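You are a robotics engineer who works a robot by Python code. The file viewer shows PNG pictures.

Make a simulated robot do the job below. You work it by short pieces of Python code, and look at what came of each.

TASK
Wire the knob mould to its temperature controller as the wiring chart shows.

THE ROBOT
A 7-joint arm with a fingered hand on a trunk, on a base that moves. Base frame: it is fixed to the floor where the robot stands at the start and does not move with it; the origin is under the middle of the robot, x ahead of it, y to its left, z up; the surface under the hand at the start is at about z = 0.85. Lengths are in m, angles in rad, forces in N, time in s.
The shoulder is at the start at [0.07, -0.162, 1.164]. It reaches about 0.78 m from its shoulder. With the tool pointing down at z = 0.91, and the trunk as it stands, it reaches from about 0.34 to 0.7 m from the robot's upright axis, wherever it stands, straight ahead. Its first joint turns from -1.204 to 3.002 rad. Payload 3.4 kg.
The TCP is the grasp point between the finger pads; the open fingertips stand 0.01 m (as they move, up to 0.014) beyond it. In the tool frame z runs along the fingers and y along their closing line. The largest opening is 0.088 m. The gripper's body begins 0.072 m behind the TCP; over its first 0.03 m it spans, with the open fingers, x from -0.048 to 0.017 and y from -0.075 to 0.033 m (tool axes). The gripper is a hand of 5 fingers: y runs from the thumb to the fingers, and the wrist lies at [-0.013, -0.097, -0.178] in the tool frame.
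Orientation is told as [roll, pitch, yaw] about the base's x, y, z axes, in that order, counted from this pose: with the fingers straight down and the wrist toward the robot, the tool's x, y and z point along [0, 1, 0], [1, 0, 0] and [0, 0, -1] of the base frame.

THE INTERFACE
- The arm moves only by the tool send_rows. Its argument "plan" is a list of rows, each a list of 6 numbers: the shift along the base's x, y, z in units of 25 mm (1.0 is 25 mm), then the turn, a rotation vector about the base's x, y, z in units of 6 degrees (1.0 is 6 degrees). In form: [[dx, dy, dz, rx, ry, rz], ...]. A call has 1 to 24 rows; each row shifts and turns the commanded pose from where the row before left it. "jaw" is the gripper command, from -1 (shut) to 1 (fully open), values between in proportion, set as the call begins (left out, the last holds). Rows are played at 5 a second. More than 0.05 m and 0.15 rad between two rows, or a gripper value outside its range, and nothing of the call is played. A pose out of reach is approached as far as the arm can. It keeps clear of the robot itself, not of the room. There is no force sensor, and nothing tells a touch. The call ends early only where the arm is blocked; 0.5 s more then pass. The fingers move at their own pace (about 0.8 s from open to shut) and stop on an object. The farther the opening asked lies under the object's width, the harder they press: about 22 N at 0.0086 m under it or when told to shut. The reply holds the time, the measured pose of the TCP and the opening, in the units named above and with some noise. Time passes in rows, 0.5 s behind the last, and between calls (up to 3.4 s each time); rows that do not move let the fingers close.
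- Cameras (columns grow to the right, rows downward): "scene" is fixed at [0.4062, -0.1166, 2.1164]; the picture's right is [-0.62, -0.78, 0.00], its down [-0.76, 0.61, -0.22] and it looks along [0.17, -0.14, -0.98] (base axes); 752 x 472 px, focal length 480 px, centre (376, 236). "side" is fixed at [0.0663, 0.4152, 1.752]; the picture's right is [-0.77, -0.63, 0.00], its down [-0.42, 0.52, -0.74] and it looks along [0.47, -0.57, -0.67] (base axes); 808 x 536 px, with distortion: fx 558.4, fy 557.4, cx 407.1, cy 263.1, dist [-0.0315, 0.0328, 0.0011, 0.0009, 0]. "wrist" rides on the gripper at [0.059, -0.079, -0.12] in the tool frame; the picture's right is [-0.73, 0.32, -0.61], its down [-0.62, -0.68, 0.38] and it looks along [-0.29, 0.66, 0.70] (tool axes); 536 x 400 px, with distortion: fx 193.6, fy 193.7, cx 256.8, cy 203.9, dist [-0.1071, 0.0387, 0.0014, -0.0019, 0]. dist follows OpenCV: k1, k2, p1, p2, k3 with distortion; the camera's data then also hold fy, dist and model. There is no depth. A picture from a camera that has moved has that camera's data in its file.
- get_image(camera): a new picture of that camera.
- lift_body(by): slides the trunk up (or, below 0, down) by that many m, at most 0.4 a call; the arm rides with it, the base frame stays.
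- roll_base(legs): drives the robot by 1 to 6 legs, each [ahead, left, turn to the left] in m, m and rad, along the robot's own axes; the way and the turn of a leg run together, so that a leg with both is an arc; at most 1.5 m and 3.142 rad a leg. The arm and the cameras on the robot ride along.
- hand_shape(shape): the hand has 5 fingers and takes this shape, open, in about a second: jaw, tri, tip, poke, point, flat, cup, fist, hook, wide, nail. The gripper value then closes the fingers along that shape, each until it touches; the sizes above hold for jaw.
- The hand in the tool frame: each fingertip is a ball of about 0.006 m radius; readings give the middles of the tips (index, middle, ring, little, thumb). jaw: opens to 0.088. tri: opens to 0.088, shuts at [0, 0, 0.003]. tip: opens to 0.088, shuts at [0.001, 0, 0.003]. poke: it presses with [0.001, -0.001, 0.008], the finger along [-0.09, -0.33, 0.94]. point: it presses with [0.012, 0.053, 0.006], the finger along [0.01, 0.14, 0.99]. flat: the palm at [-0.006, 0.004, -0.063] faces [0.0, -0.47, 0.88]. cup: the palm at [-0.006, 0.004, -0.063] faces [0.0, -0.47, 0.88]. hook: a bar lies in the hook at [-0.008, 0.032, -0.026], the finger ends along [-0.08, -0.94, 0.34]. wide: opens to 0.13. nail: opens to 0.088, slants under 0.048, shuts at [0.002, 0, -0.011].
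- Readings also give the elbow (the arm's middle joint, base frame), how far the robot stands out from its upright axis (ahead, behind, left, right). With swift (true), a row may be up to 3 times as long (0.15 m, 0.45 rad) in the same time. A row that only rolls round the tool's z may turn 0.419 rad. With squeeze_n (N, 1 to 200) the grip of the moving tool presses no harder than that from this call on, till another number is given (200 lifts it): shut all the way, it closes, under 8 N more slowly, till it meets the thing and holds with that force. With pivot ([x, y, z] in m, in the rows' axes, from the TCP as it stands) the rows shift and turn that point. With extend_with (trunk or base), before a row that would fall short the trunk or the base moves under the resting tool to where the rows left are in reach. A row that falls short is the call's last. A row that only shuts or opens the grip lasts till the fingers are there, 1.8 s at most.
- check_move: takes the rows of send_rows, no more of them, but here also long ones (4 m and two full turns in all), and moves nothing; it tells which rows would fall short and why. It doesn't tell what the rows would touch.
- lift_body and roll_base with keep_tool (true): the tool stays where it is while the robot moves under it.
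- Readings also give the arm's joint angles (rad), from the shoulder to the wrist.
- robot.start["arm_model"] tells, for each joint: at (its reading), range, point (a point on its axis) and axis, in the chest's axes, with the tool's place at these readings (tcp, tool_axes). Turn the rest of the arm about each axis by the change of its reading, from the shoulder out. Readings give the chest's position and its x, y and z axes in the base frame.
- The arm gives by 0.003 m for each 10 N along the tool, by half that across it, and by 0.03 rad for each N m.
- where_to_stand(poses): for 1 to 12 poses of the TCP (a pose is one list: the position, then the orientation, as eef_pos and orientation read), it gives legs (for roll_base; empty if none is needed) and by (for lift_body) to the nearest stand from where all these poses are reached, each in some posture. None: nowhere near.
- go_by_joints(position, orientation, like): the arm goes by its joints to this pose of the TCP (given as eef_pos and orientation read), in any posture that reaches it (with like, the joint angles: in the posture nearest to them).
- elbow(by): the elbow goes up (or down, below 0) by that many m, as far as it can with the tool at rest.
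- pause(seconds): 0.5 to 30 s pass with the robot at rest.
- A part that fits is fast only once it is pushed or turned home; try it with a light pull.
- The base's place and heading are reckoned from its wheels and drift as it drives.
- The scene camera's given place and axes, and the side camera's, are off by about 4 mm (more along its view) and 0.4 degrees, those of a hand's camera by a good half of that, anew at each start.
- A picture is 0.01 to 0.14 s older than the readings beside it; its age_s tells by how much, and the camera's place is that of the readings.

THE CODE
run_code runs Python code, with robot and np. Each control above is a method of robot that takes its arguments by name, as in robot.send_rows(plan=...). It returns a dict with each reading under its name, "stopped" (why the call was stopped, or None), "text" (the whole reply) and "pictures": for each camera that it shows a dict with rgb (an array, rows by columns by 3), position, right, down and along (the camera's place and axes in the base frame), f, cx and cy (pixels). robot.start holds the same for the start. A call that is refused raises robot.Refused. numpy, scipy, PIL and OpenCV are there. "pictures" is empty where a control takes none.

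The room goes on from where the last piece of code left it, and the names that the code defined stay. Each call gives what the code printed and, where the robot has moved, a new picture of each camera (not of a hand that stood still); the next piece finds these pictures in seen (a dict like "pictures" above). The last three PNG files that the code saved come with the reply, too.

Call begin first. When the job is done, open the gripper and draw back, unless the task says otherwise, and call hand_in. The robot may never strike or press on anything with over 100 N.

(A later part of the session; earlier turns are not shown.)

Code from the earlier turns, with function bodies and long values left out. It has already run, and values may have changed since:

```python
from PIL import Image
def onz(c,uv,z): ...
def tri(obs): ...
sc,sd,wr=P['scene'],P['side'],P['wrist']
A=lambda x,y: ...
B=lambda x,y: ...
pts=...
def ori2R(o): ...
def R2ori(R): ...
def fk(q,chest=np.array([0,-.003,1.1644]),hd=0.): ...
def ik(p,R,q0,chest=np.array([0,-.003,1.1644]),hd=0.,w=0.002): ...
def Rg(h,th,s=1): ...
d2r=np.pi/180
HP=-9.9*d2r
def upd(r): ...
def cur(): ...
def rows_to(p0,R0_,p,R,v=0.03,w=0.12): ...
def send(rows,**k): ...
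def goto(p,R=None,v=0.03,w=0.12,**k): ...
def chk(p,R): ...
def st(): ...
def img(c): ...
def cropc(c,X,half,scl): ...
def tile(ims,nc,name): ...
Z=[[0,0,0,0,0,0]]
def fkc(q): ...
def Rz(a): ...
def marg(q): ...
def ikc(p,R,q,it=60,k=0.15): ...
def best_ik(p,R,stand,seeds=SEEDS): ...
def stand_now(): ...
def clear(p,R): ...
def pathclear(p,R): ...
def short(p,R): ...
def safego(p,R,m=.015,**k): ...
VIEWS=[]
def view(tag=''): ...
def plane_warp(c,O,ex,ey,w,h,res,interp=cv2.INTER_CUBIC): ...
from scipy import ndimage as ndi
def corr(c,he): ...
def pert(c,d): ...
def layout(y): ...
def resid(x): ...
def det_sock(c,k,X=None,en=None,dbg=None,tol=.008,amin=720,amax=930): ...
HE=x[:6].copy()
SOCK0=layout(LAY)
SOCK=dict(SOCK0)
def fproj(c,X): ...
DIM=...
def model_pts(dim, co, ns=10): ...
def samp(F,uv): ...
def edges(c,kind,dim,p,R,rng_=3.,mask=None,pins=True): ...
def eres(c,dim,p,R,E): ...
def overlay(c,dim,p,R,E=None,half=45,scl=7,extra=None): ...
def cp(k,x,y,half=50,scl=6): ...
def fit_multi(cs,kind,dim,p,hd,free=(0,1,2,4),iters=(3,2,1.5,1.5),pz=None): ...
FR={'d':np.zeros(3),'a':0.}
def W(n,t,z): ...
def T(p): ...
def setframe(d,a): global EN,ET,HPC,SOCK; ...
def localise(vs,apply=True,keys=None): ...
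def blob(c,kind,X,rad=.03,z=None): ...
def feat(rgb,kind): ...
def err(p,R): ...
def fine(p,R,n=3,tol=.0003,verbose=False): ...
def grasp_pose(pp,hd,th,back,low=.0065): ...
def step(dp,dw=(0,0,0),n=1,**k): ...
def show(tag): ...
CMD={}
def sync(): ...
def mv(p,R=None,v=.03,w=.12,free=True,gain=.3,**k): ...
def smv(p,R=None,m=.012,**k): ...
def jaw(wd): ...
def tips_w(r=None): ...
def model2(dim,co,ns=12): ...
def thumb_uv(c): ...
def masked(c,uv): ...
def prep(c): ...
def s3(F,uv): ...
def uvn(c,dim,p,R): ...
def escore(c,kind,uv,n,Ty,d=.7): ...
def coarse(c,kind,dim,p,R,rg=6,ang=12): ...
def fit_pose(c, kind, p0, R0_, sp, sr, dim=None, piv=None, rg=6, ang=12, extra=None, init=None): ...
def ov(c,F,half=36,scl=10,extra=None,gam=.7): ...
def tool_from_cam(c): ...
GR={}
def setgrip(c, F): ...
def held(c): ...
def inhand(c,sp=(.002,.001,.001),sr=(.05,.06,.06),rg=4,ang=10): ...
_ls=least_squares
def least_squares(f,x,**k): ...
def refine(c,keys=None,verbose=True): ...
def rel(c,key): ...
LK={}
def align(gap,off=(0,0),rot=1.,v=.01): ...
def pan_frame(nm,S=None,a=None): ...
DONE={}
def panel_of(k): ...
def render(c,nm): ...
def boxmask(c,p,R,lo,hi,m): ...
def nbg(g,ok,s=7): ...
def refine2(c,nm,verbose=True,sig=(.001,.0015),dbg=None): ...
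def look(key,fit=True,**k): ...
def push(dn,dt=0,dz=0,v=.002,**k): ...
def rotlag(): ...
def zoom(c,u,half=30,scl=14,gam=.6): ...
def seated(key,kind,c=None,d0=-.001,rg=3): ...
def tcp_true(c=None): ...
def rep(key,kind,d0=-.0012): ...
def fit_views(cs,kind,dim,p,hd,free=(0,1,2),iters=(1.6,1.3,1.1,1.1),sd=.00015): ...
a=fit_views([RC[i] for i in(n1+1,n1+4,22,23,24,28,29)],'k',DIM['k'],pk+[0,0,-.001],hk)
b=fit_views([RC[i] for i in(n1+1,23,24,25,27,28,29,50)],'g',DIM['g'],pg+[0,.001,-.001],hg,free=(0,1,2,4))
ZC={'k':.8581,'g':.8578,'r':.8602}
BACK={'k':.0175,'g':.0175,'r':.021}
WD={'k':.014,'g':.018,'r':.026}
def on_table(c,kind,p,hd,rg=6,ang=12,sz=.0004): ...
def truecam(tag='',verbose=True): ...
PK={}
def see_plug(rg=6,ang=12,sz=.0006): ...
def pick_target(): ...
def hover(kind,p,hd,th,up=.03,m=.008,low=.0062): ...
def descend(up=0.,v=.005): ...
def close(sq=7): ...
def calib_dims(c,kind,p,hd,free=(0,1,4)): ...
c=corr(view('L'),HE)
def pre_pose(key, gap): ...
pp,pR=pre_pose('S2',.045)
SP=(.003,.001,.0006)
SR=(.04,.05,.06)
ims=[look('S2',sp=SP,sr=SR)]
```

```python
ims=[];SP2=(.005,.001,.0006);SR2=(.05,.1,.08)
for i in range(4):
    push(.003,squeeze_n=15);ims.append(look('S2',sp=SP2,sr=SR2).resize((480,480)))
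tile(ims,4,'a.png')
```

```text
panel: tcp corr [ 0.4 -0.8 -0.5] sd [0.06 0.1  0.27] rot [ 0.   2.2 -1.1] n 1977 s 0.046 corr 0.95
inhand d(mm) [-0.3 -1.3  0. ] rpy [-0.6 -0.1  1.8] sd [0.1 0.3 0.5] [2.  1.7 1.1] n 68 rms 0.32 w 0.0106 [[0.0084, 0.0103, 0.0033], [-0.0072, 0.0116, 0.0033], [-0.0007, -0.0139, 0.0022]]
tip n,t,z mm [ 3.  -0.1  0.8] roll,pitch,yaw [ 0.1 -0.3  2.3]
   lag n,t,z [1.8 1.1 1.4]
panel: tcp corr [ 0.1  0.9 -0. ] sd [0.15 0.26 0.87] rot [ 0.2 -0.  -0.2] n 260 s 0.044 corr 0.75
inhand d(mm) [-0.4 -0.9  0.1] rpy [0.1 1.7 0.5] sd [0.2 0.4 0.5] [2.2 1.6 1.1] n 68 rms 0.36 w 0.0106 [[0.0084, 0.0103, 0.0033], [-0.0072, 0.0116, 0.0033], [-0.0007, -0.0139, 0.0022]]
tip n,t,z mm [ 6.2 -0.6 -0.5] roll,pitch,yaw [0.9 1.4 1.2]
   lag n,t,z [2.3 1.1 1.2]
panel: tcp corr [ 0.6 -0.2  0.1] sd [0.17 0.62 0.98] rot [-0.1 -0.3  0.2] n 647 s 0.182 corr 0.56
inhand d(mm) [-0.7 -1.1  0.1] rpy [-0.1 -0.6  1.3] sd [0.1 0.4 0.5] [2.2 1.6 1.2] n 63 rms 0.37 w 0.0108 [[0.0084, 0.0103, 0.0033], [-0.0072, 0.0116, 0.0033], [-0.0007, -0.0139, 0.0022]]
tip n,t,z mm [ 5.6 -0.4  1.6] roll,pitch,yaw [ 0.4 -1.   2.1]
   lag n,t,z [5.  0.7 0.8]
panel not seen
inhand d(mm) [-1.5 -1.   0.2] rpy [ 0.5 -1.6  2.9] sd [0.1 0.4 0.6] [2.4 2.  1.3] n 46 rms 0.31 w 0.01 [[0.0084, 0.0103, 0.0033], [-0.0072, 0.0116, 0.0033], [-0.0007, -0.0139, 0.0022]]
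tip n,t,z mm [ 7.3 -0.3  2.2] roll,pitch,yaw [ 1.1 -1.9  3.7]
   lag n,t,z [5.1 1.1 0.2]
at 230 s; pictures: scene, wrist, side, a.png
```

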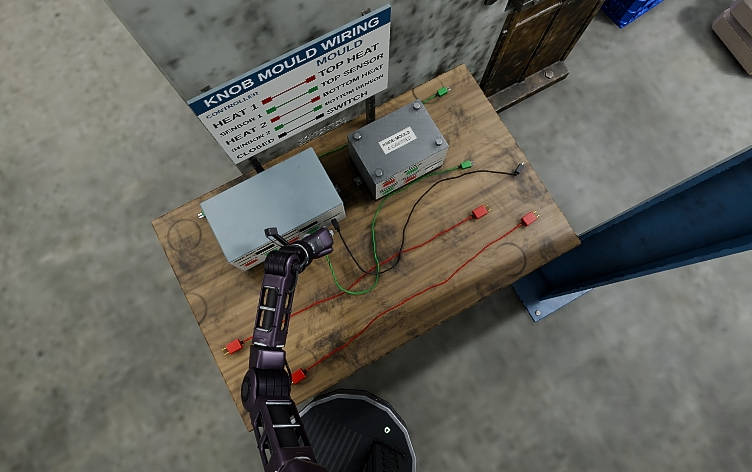

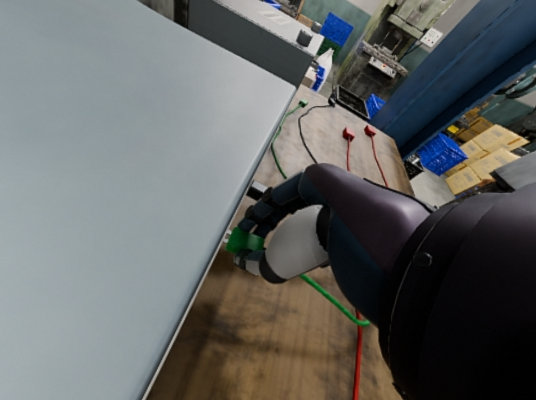

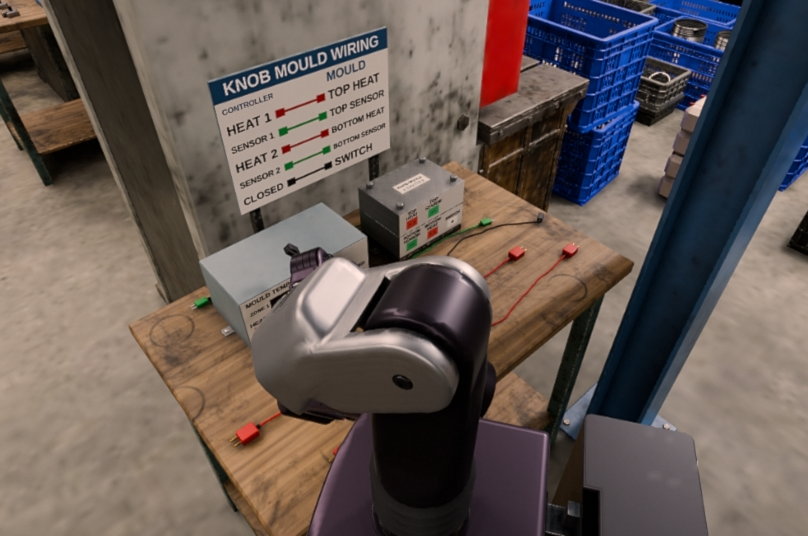

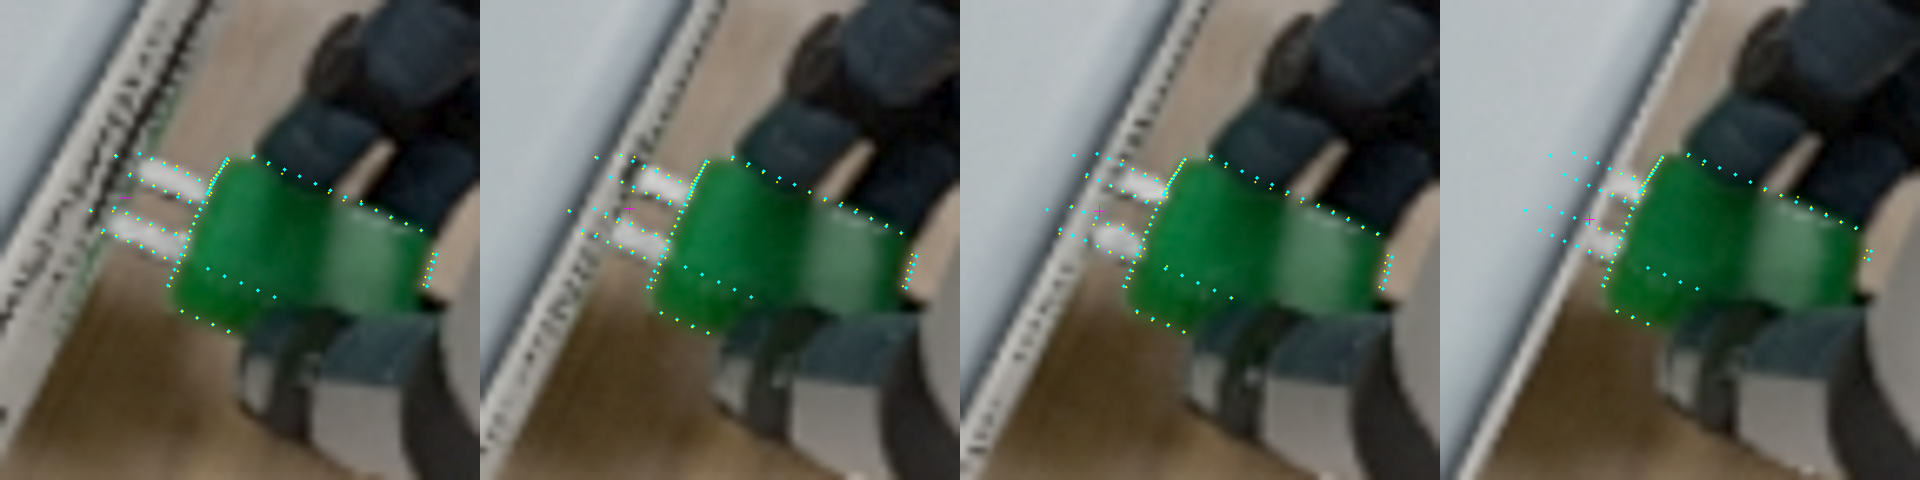

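```python
ims=[]
push(.002,.0012,.0005,squeeze_n=20);ims.append(look('S2',sp=SP2,sr=SR2).resize((480,480)))
for i in range(2):
    push(.002,.0004,0);ims.append(look('S2',sp=SP2,sr=SR2).resize((480,480)))
tile(ims,4,'a.png')
```

```text
panel: tcp corr [ 0.5  0.4 -0.1] sd [0.17 0.7  0.99] rot [ 0.1 -0.2 -0.1] n 859 s 0.333 corr 0.61
inhand d(mm) [-2.7 -1.1  0.2] rpy [-0.8  1.9  0.4] sd [0.2 0.4 0.6] [2.5 1.8 1.5] n 39 rms 0.32 w 0.0099 [[0.0048, 0.0091, 0.0036], [-0.006, 0.0113, 0.003], [-0.0007, -0.0139, 0.0022]]
tip n,t,z mm [9.2 1.2 1.2] roll,pitch,yaw [-0.3  1.5  1.2]
   lag n,t,z [7.1 1.4 0.6]
panel: tcp corr [-0.8  0.1 -0.3] sd [0.16 0.23 0.84] rot [-0.   1.1 -0.6] n 1586 s 0.105 corr 0.42
inhand d(mm) [-1.3  0.1 -0. ] rpy [-0.1  0.   0.2] sd [0.7 0.9 0.6] [2.8 5.6 4.3] n 5 rms 0.2 w 0.0099 [[0.0048, 0.0091, 0.0036], [-0.0058, 0.0117, 0.0025], [-0.0007, -0.0139, 0.0022]]
tip n,t,z mm [12.   1.4  1.9] roll,pitch,yaw [ 0.5 -0.2  1.1]
   lag n,t,z [ 5.4  1.6 -0.2]
panel: tcp corr [-0.6 -0.2 -0.3] sd [0.16 0.2  0.78] rot [-0.   1.3 -0.3] n 2098 s 0.115 corr 0.33
inhand d(mm) [-1.6 -0.2  0.1] rpy [0.1 0.1 0.1] sd [0.6 0.7 0.6] [2.8 5.4 4. ] n 8 rms 0.32 w 0.0104 [[0.0048, 0.0091, 0.0036], [-0.006, 0.0109, 0.0032], [-0.0027, -0.014, 0.0024]]
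tip n,t,z mm [12.9 -0.2  1.4] roll,pitch,yaw [ 0.6 -0.1  0.9]
   lag n,t,z [4.5 1.8 0.8]
at 234 s; pictures: scene, wrist, side, a.png
```

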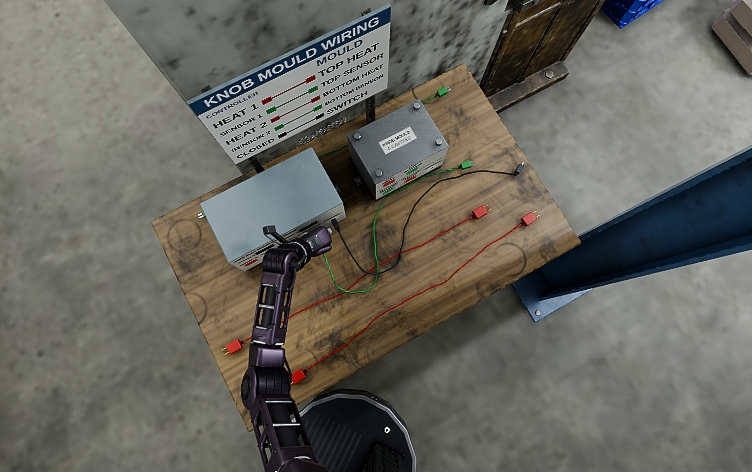

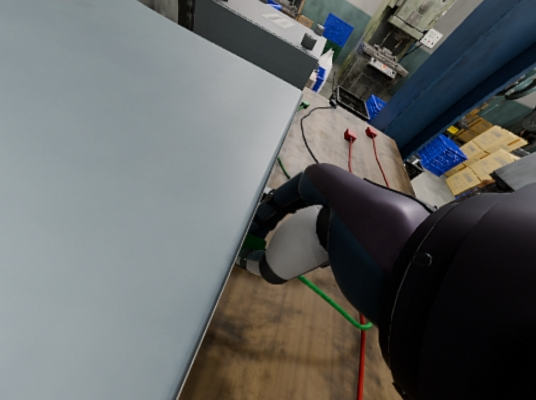

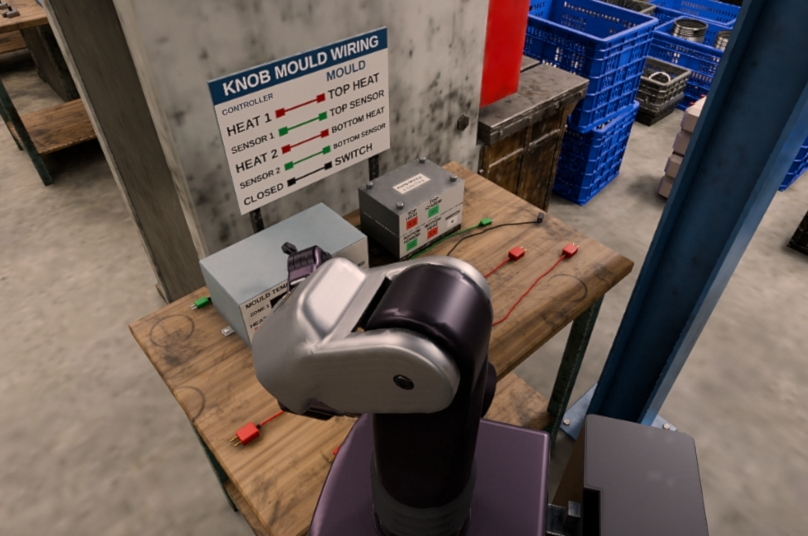

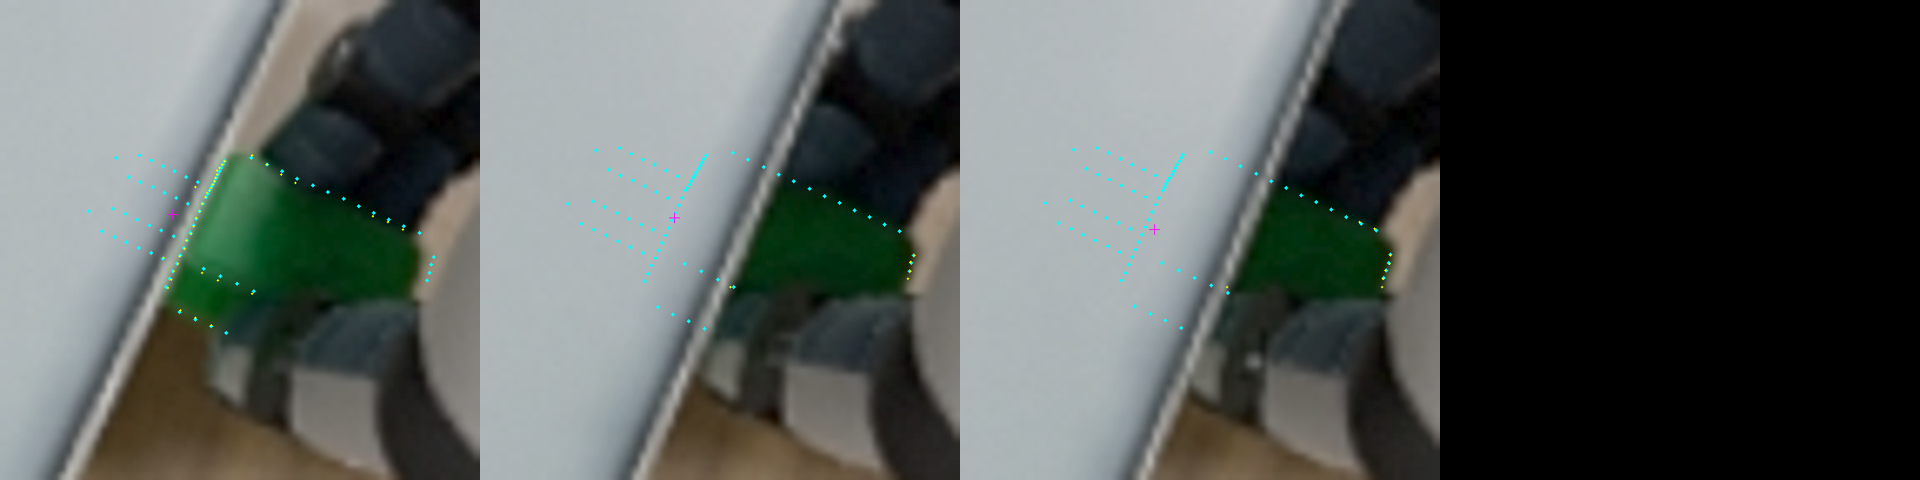

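```python
_r2=refine2
def refine2(c,nm,**k):
    O,ex,ey=pan_frame(nm)
    if (O-c['position'])@(Rz(HPC)@[1,0,0])<.003:
        if k.get('verbose',True): print('camera over the box')
        return None
    return _r2(c,nm,**k)
push(-.004);send(Z*3,jaw=jaw(.028));GR['kind']=None;push(-.016,v=.004)
tile([rep('S2','g',-.0005)],1,'a.png')
```

```text
panel: tcp corr [ 0.9 -0.5 -1.5] sd [0.03 0.07 0.12] rot [ 0.3  2.5 -0.4] n 5002 s 0.044 corr 0.98
S2 face n,t,z [0.4 0.1 0.2] rpy [-1.7 -3.4 -0.9] n 84 rms 0.36
   lag [0.6 0.7 1.3] tcp [-27.9  -1.2   3.6] w 0.029
at 238 s; pictures: scene, wrist, side, a.png
```

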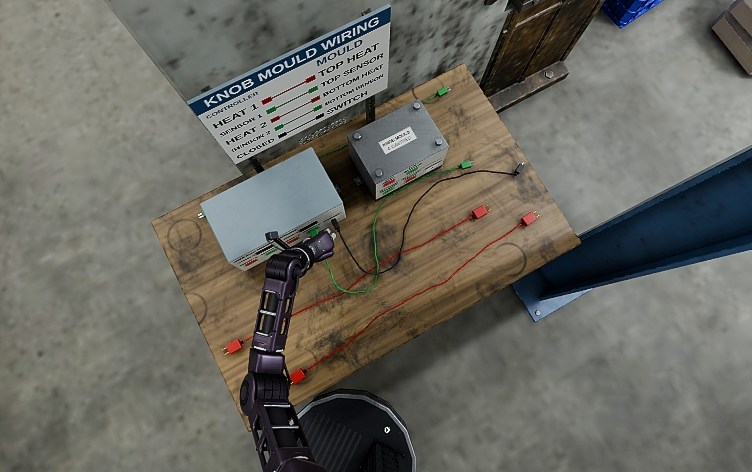

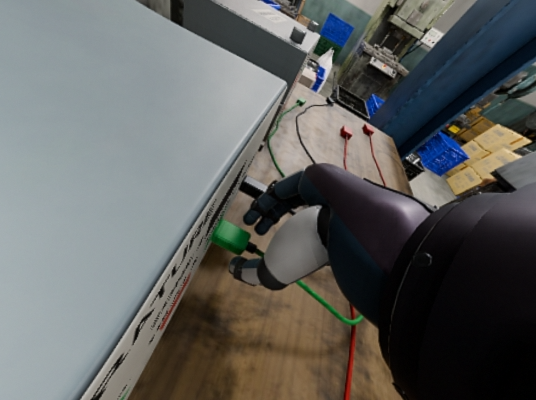

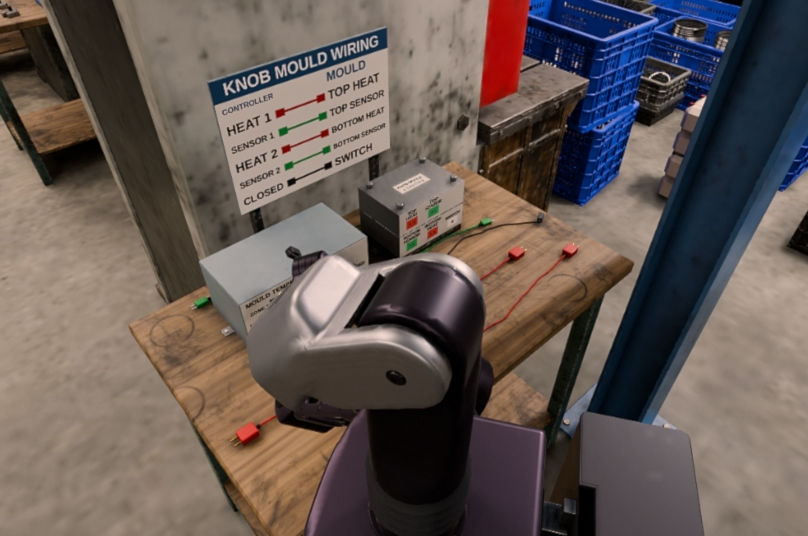

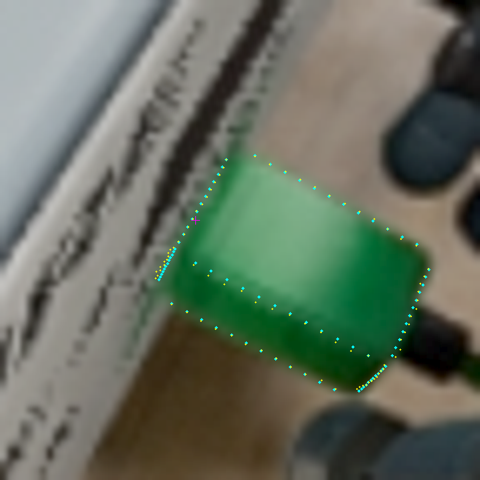

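```python
def to_grip(key,kind,back=None,dz=.0035):
    d=Rz(HPC).T@(tcp_true()-SOCK[key]);back=back or BACK[kind]+.0015
    return push(-back-d[0],-.001-d[1],dz-d[2],v=.004)
def lag(): return np.round(Rz(HPC).T@(CMD['p']-cur()[0])*1000,1)
def tug(key,kind,pull=.003,dz=.0035):
    to_grip(key,kind,dz=dz);l0=lag();send(Z*4,jaw=-1,squeeze_n=8);push(-pull,v=.0015);print('tug lag',lag()-l0)
    send(Z*3,jaw=jaw(WD[kind]+.010));push(-.012,v=.004);return rep(key,kind,-.0005)
im=tug('S2','g');tile([im],1,'a.png')
```

```text
tug lag [-0.4 -0.1  0.1]
panel: tcp corr [-0.7  0.7 -1.2] sd [0.02 0.05 0.06] rot [ 0.7  3.7 -1.3] n 8862 s 0.042 corr 0.98
S2 face n,t,z [0.2 0.3 0.4] rpy [-3.6 -0.6 -2.7] n 83 rms 0.29
   lag [-0.7 -0.2  1.5] tcp [-34.3   1.1   3.5] w 0.0295
at 246 s; pictures: scene, wrist, side, a.png
```

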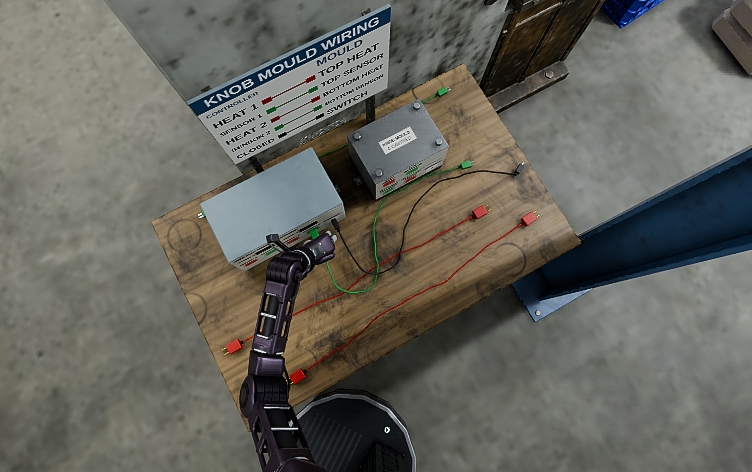

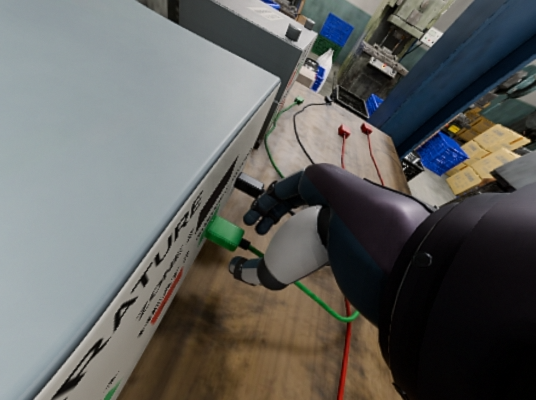

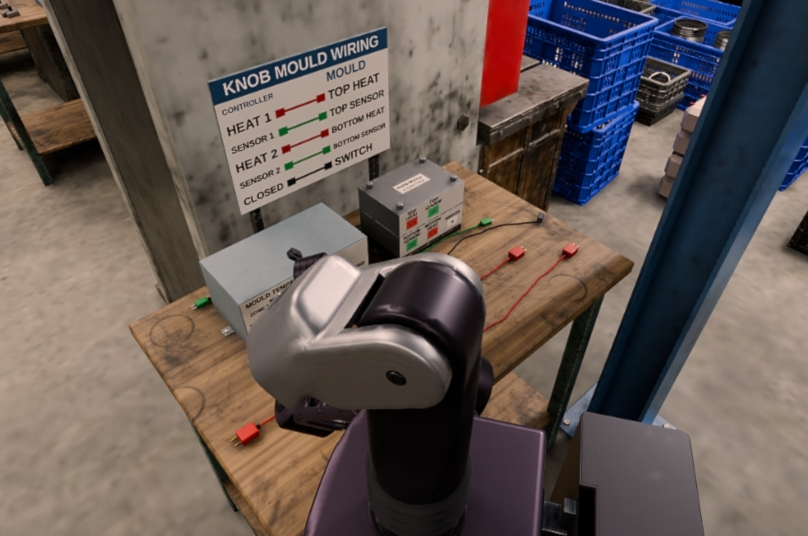

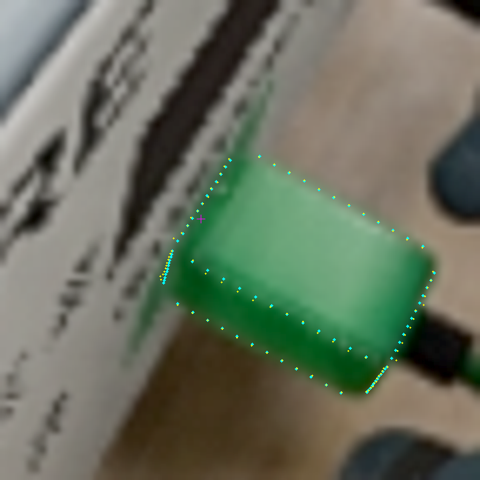

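```python
DONE['S2']='g'
push(0,0,.035,v=.012);push(-.04,.02,.01,v=.015);sync()
def to_world(X): return Rz(FR['a']).T@(np.array(X)-FR['d'])
def from_world(X): return Rz(FR['a'])@np.array(X)+FR['d']
KN={k:SOCK0[k] for k in('H1','S1','H2','S2','TH','TS','BS','BH')}
KN['g1L']=to_world(b[0]+Rz(b[1])@[-.014,0,0]);KN['kL']=to_world(a[0]+Rz(a[1])@[-.014,0,0]);KN['r1R']=np.array([.4992,-.5617,.8602])+Rz(-99.3*d2r)@[-.0167,0,0]
FIX={}
for nm,c,j in(('scene',sc,1),('side',sd,0)):
    sg=np.r_[[.004]*3,[.007]*3]
    s=least_squares(lambda x:np.r_[np.concatenate([(fproj(pert(c,x*sg),X)-pts[k][j])/.4 for k,X in KN.items()]),x],np.zeros(6))
    FIX[nm]=s.x*sg;print(nm,FIX[nm],np.round(s.fun[:-6]*.4,1))
def fixed(nm):
    return pert(img(nm),FIX[nm])
def topview(c,z=.858,res=.001):
    # table seen from above in the world frame; right = -t, up = +n
    Q=Rz(HP);return plane_warp(c,Q@[.70,-.16,z],-Q@[0,1,0],-Q@[1,0,0],1.1,.76,res)
def tv(x,y,z=.858,res=.001): return W(.70+.38-(y+.5)*res,-.16+.55-(x+.5)*res,z)
def find_plugs(c,kind):
    im=topview(c,ZC[kind]+.004);f=feat(im,kind);m=f>(30 if kind!='k' else -40);m=ndi.binary_opening(m,np.ones((11,11)));lab,n=ndi.label(m);out=[]
    for i in range(1,n+1):
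        yy,xx=np.nonzero(lab==i)
        if not 200<len(xx)<1800: continue
        ev,V=np.linalg.eigh(np.cov(xx,yy));X=tv(xx.mean(),yy.mean(),ZC[kind]);d=tv(xx.mean()+V[0,1],yy.mean()+V[1,1],ZC[kind])-X
        out.append((X,np.arctan2(d[1],d[0])));print(kind,'n,t',np.round(T(X)[:2],3),'axis',round(out[-1][1]/d2r),'area',len(xx))
    return out
c=fixed('scene');RP=find_plugs(c,'r');Image.fromarray(topview(c)).save('a.png')
```

```text
scene [-0.0002  0.0011  0.0012  0.0056  0.0041  0.0061] [-0.   0.3 -0.   0.2  0.1 -0.1 -0.1 -0.2  0.1 -0.8 -0.  -0.1  0.1 -0.3 -0.   0.3  0.5 -0.1 -0.3  0.4 -0.2  0.5]
side [-0.0003 -0.002  -0.0005  0.0003  0.0005 -0.0035] [ 0.  -0.1  0.  -0.2 -0.1 -0.2  0.   0.3  0.1 -0.1 -0.2  0.1 -0.  -0.1  0.   0.   0.1  0.2  0.1  0.   0.   0.1]
r n,t [ 0.675 -0.023] axis 172 area 369
r n,t [0.622 0.164] axis -151 area 810
r n,t [ 0.588 -0.45 ] axis 82 area 1057
r n,t [0.581 0.284] axis 78 area 1090
r n,t [0.527 0.262] axis 170 area 325
r n,t [ 0.509 -0.557] axis 86 area 1034
r n,t [0.439 0.174] axis 84 area 997
at 248 s; pictures: scene, wrist, side, a.png
```

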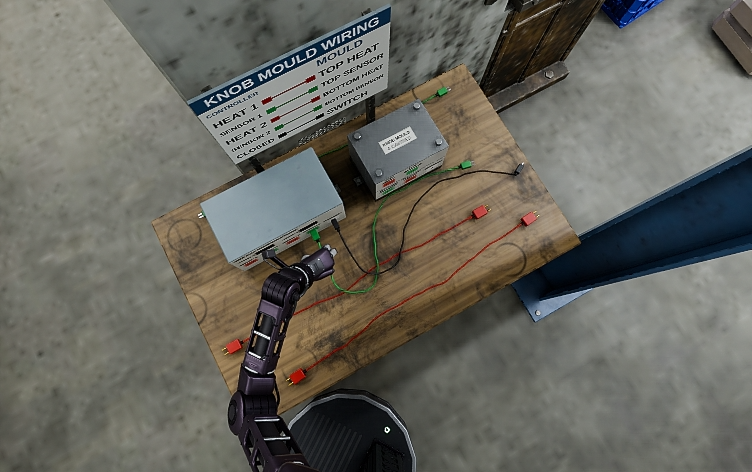

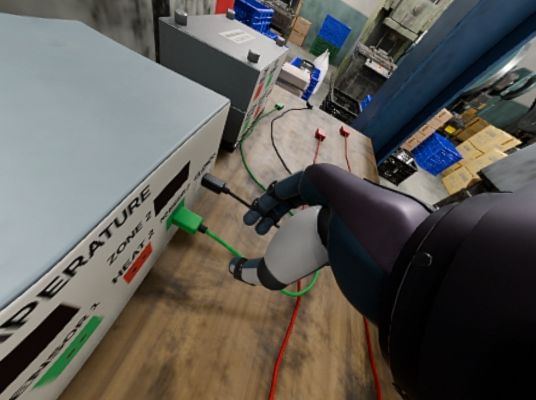

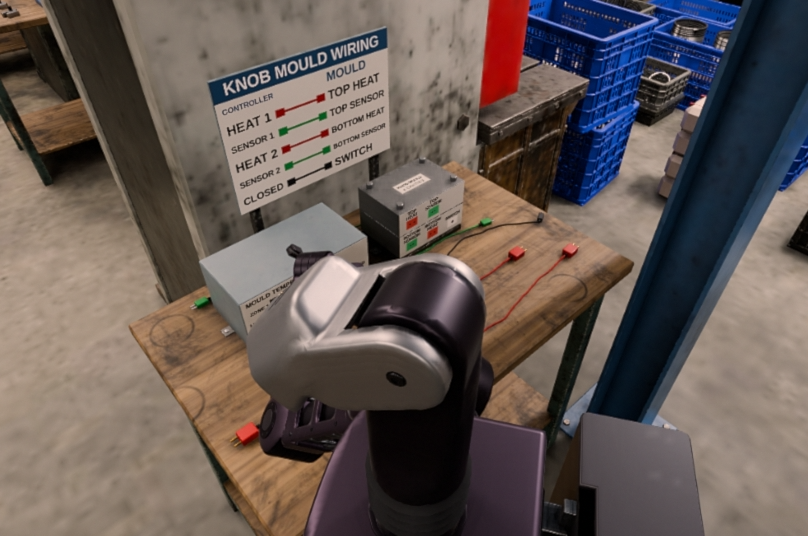

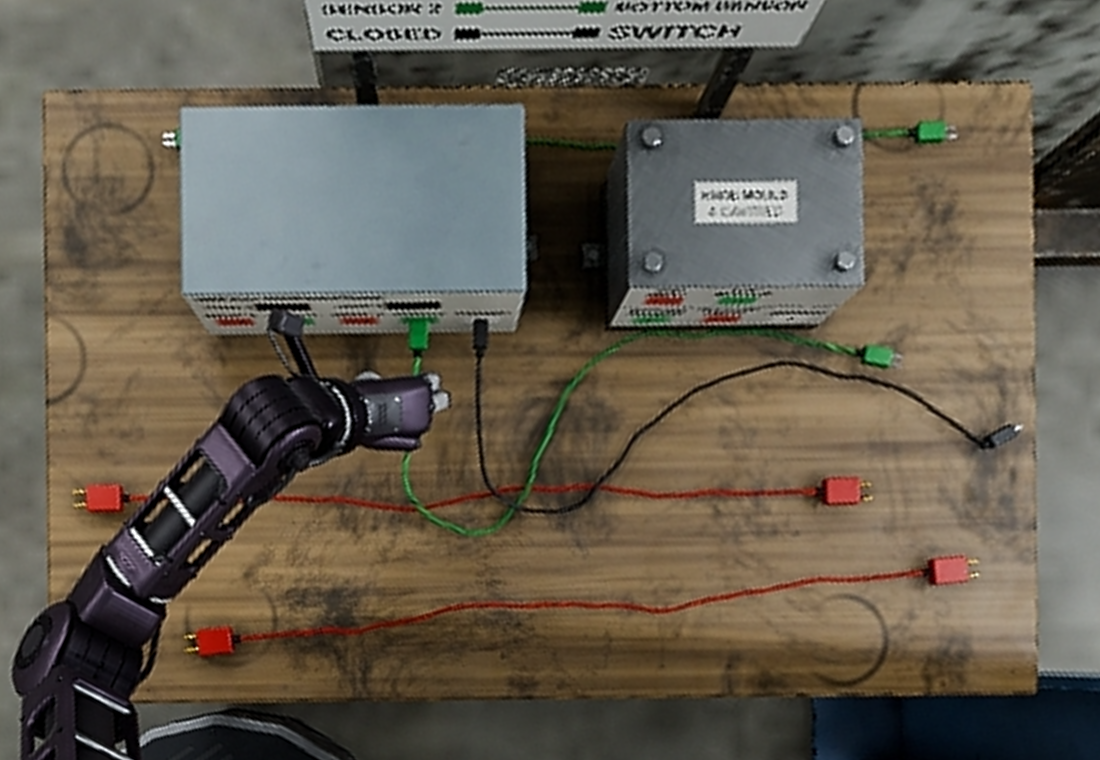

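```python
def jump(p,R,like=None):
    bq=best_ik(p,R,stand_now()) if like is None else (0,np.array(like))
    r=upd(robot.go_by_joints(position=list(map(float,p)),orientation=list(map(float,R2ori(R))),like=list(map(float,bq[1]))));sync();st()
X,hd=RP[3];pf=X+Rz(hd)@[.0167,0,0]
PK.update(kind='r',p=pf,hd=hd,th=25*d2r,low=.0062);gp,gR=pick_target()
print(best_ik(gp,gR,stand_now()));print(short(gp+[0,0,.06],gR))
ok=smv(W(.62,.10,.95),Rg(20*d2r,25*d2r)) and smv(gp+[0,0,.07],gR) and hover('r',pf,hd,25*d2r,up=.035)
st()
if ok: tile([see_plug(rg=8)],1,'a.png')
```

```text
(np.float64(0.5727768459547533), array([-0.0322,  1.0766, -0.6492,  1.9405,  0.0393, -0.8017,  1.9161]), array([ 0.3849, -0.0933,  1.1292]))
every row is in reach
p [0.6221, 0.1754, 0.8989] o [0.439, 0.002, -0.212] w 0.0378 q [-0.201, 0.241, 0.305, 2.054, 0.318, -1.15, 0.642] elb [0.2638, 0.0489, 0.9915] chest [0.1229, 0.2518, 1.2899]
cam by ctl [-0.9 -0.9 -1.2] plug [0.5812 0.3008 0.8602] hd 81.2 rel [ 21.4   0.6 -37.9] dh 3.3 dz 0.0 n 73 rms 0.29
at 253 s; pictures: scene, wrist, side, a.png
```

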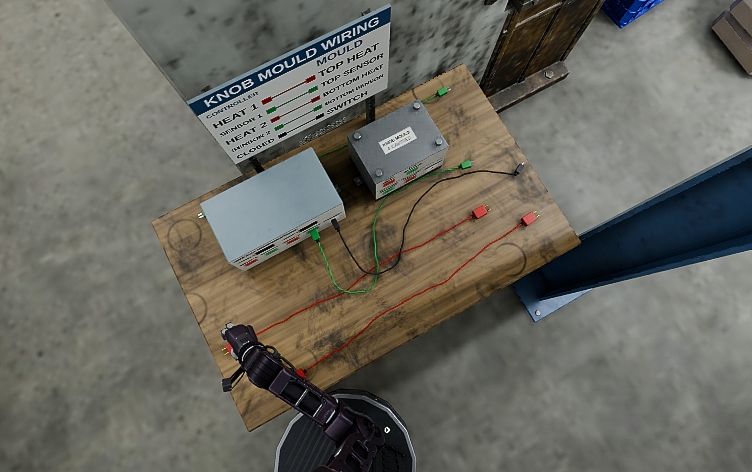

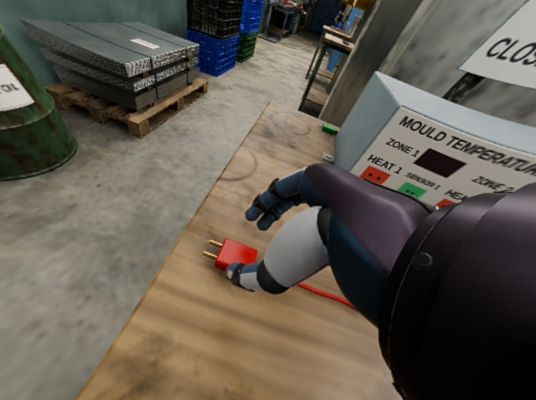

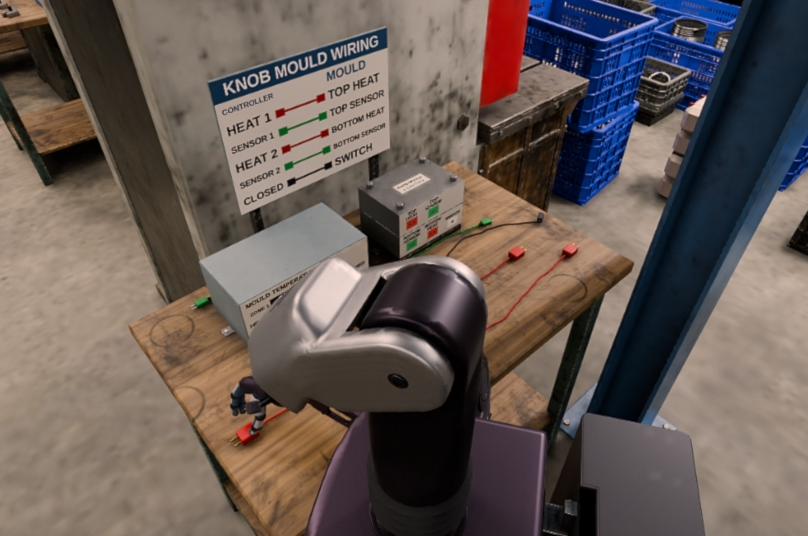

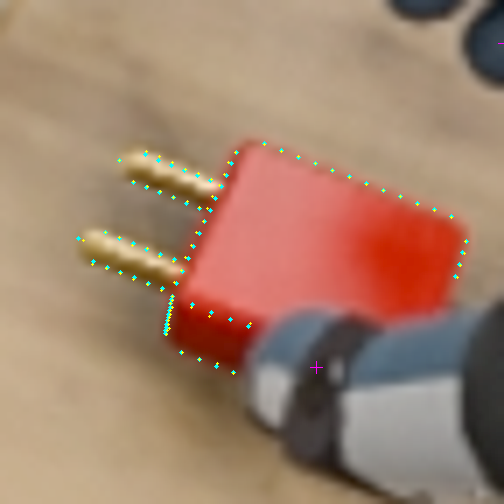

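```python
descend(.008,v=.008);see_plug(sz=.0003);descend(0,v=.003);ims=[see_plug(sz=.0003)]
DIM['r']=calib_dims(PK['c'],'r',PK['p'],PK['hd'],free=(0,1,2,4,5))
see_plug(sz=.0003);print(tips_w()[[0,1,4],2])
if abs(PK['rel'][1]-.0012)>.0015 or abs(PK['rel'][0]-BACK['r'])>.0015: descend(0,v=.003)
ims.append(close(7))
mv(CMD['p']+[0,0,.012],v=.004,free=False);c=corr(view('L'),HE);ims.append(ov(c,inhand(c,sp=SP,sr=SR),scl=7))
tile(ims,3,'a.png')
```

```text
cam by ctl [ 0.1  0.1 -0. ] plug [0.581  0.3009 0.8602] hd 81.5 rel [ 19.1   2.8 -11.1] dh 0.5 dz -0.0 n 65 rms 0.3
cam by ctl [-0.5  0.5 -0.6] plug [0.5808 0.3008 0.8605] hd 81.7 rel [22.4  0.7 -1.7] dh 0.1 dz 0.3 n 85 rms 0.27
dims [33.5912 24.2208 19.6156  1.5    14.6066  6.5239  2.      2.    ] [0.6235 0.1961 0.8602]
cam by ctl [-0.5  0.4 -0.6] plug [0.581  0.3009 0.8602] hd 81.1 rel [22.5  0.8 -2. ] dh -0.4 dz -0.1 n 95 rms 0.25
[0.8635 0.8564 0.8611]
cam by ctl [ 1.  -0.2 -0.4] plug [0.5793 0.3013 0.8603] hd 82.0 rel [21.2  3.1 -4. ] dh 1.0 dz 0.1 n 70 rms 0.24
w 0.0215 [[0.0086, 0.0148, 0.0044], [-0.007, 0.0144, 0.003], [0.0004, -0.0187, 0.0026]]
inhand d(mm) [ 0.   0.  -0.1] rpy [ 1.1 -0.4  0.1] sd [0.1 0.3 0.5] [1.  1.  0.6] n 71 rms 0.21 w 0.0215 [[0.0086, 0.0148, 0.0044], [-0.007, 0.0144, 0.003], [0.0004, -0.0187, 0.0026]]
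at 262 s; pictures: scene, wrist, side, a.png
```

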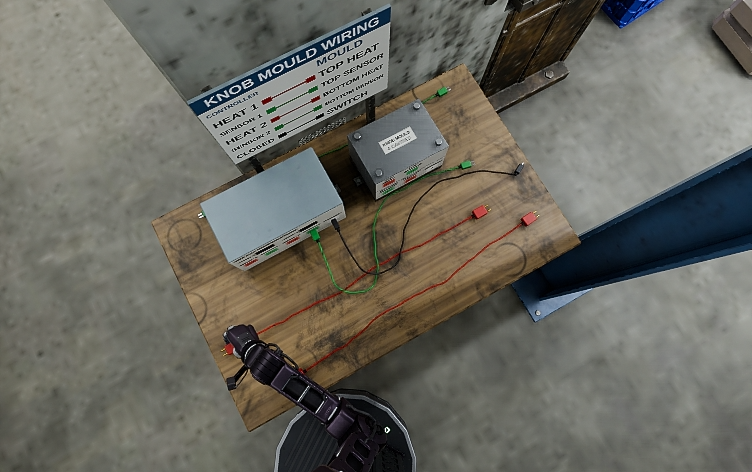

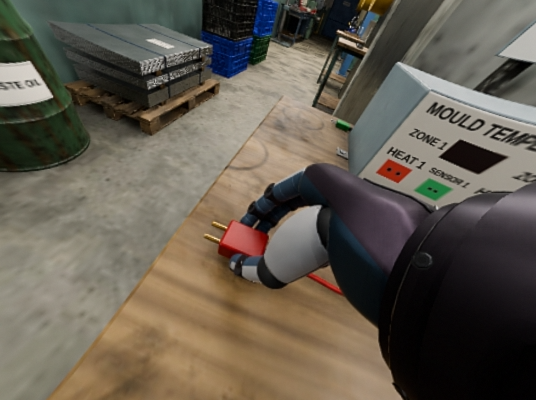

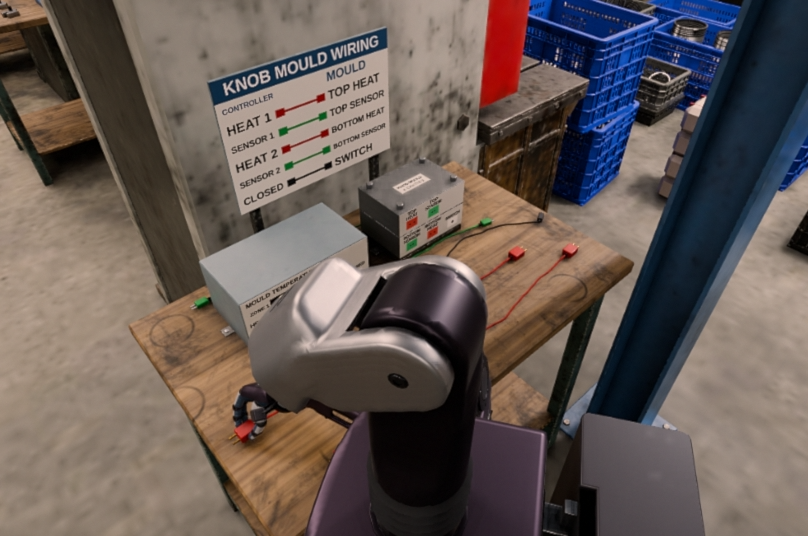

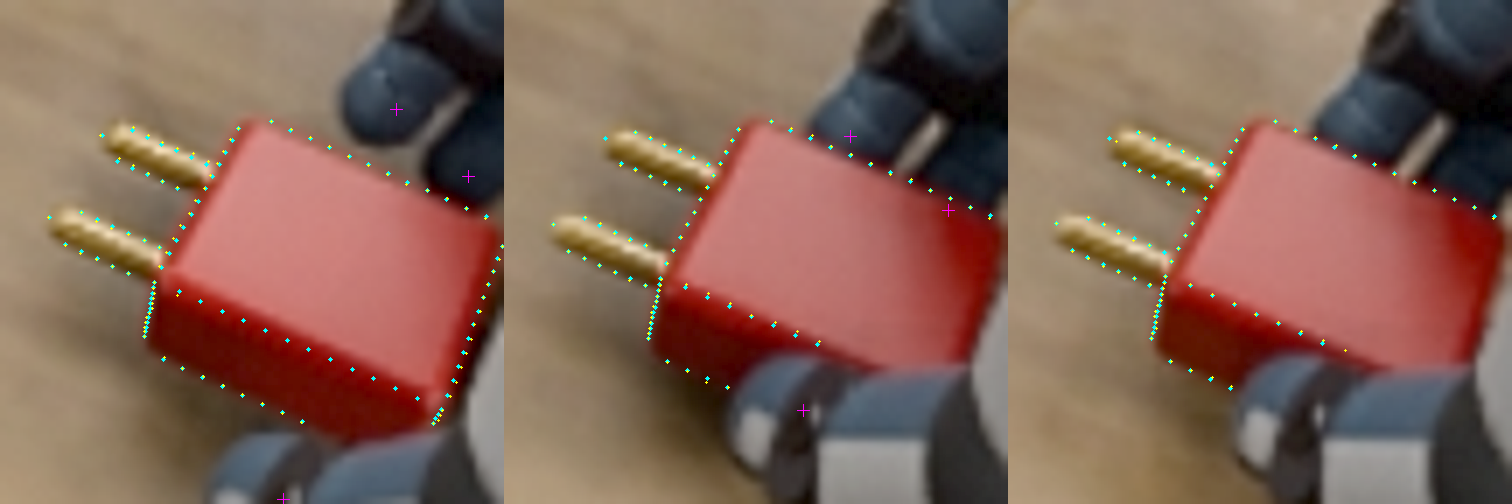

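```python
pp,pR=pre_pose('H2',.045)
ok=smv(W(.575,.24,.91),Rg(60*d2r,25*d2r),v=.015,m=.005) and smv(W(.58,.06,.94),pR,v=.02,w=.08) and smv(pp,pR,v=.015);st()
if ok:
    ims=[look('H2',sp=SP,sr=SR)];align(.015);ims.append(look('H2',sp=SP,sr=SR));align(.0025,rot=.7,v=.004);ims.append(look('H2',sp=SP,sr=SR));tile(ims,3,'a.png')
```

```text
p [0.6641, -0.089, 0.9027] o [0.429, -0.022, -1.747] w 0.0201 q [0.347, 0.023, 0.96, 1.665, -0.759, -1.255, 1.311] elb [0.3765, 0.1619, 1.009] chest [0.1236, 0.2517, 1.2911]
panel: tcp corr [ 0.1  0.1 -0.7] sd [0.02 0.02 0.02] rot [1.5 3.  0.7] n 30315 s 0.053 corr 0.98
inhand d(mm) [-0.   0.1 -0.1] rpy [ 0.1 -1.3 -0.7] sd [0.1 0.3 0.5] [1.5 0.9 0.6] n 54 rms 0.24 w 0.0201 [[0.0086, 0.0148, 0.0044], [-0.0085, 0.014, 0.0041], [0.0004, -0.0191, 0.0019]]
tip n,t,z mm [-43.8   1.1  -2.6] roll,pitch,yaw [-1.1 -0.5 -0.8]
   lag n,t,z [-0.3 -0.1  1.1]
panel: tcp corr [-0.4 -0.3 -0.4] sd [0.02 0.02 0.03] rot [ 0.1  4.1 -0.3] n 29007 s 0.06 corr 0.98
inhand d(mm) [-0.3  0.2 -0. ] rpy [ 0.3 -1.5 -1.6] sd [0.1 0.3 0.5] [1.5 0.9 0.6] n 60 rms 0.38 w 0.0203 [[0.0076, 0.0157, 0.0037], [-0.0084, 0.0151, 0.0035], [0.0004, -0.0191, 0.0019]]
tip n,t,z mm [-15.6  -1.3   0.7] roll,pitch,yaw [ 0.3 -0.6 -0.7]
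   lag n,t,z [-1.2  1.1  0.3]
panel: tcp corr [ 0.3  1.3 -0.6] sd [0.02 0.02 0.03] rot [ 0.8  3.3 -2.9] n 22516 s 0.048 corr 0.98
inhand d(mm) [-0.5  0.1 -0.1] rpy [ 1.  -1.1 -1.3] sd [0.1 0.3 0.5] [1.5 0.9 0.6] n 61 rms 0.26 w 0.0203 [[0.0076, 0.0157, 0.0037], [-0.0082, 0.015, 0.0043], [0.0004, -0.0191, 0.0019]]
tip n,t,z mm [-2.4  0.1 -1. ] roll,pitch,yaw [1.  0.6 0. ]
   lag n,t,z [0.4 1.1 1.2]
at 273 s; pictures: scene, wrist, side, a.png
```

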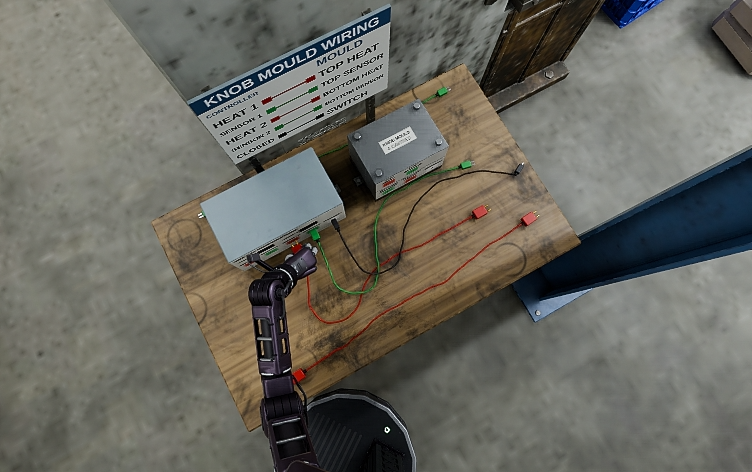

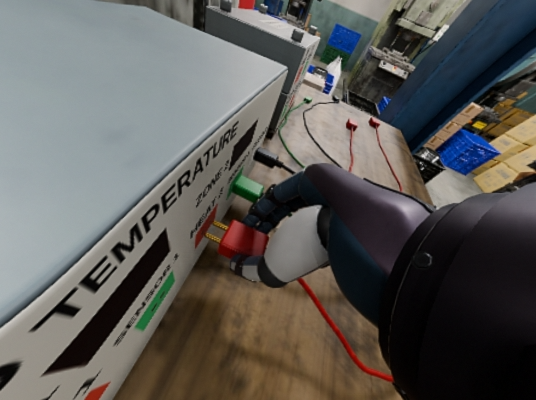

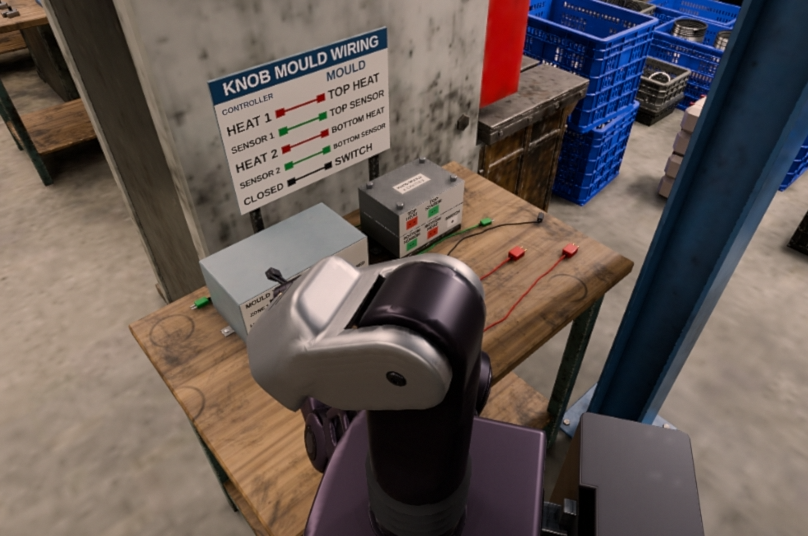

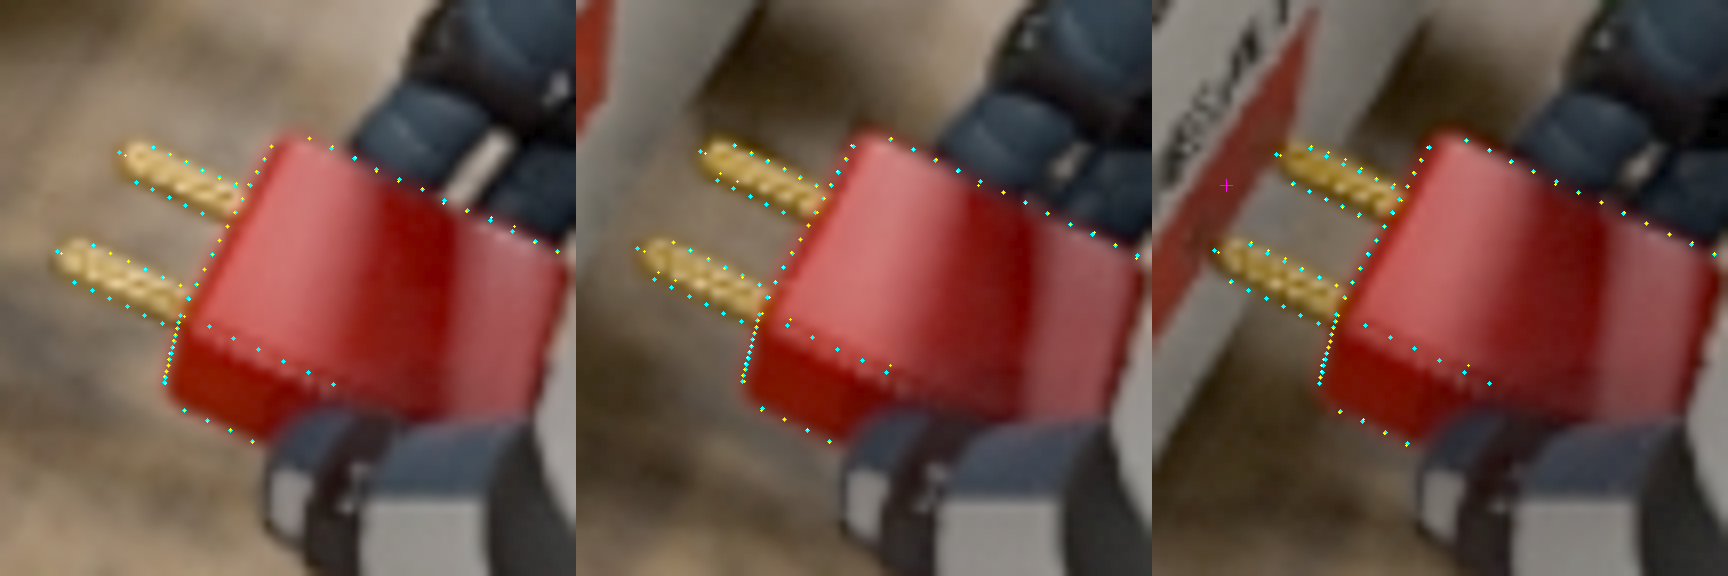

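```python
def enter(key):
    push(.0025-LK['d'][0],-.7*LK['d'][1],-.7*LK['d'][2]);return look(key,sp=SP,sr=SR2).resize((400,400))
def drive(key,n=6,sq=18,maxlag=.008,st_=.003):
    ims=[];L=DIM[GR['kind']][4]
    for i in range(n):
        a=LK['a'];good=LK['F']['n']>30
        dt=np.clip(a[2]*.015,-.001,.001) if good else 0;dz=np.clip(-a[1]*.012,-.001,.001) if good else 0
        if not push(st_,dt,dz,squeeze_n=sq): break
        ims.append(look(key,sp=SP2,sr=SR2).resize((400,400)))
        if LK['d'][0]>L-.0006 or lag()[0]>maxlag*1000 or LK['F']['d'][0]<-.0045: break
    return ims
ims=[enter('H2')]
if LK['d'][0]>.0012 and abs(LK['a'][1:]).max()<.09: ims+=drive('H2',5)
tile(ims,3,'a.png')
```

```text
panel: tcp corr [0.3 0.6 0.5] sd [0.02 0.02 0.04] rot [ 0.9  2.7 -1.5] n 19710 s 0.048 corr 0.99
inhand d(mm) [-1.  0. -0.] rpy [-0.4 -1.3 -0. ] sd [0.1 0.3 0.5] [1.6 1.  0.6] n 62 rms 0.27 w 0.021 [[0.0067, 0.0157, 0.0036], [-0.0074, 0.015, 0.0031], [-0.0011, -0.0191, 0.002]]
tip n,t,z mm [ 1.2  0.7 -0.4] roll,pitch,yaw [-0.4  0.4  1.2]
   lag n,t,z [-0.4  0.3  1.7]
at 275 s; pictures: scene, wrist, side, a.png
```

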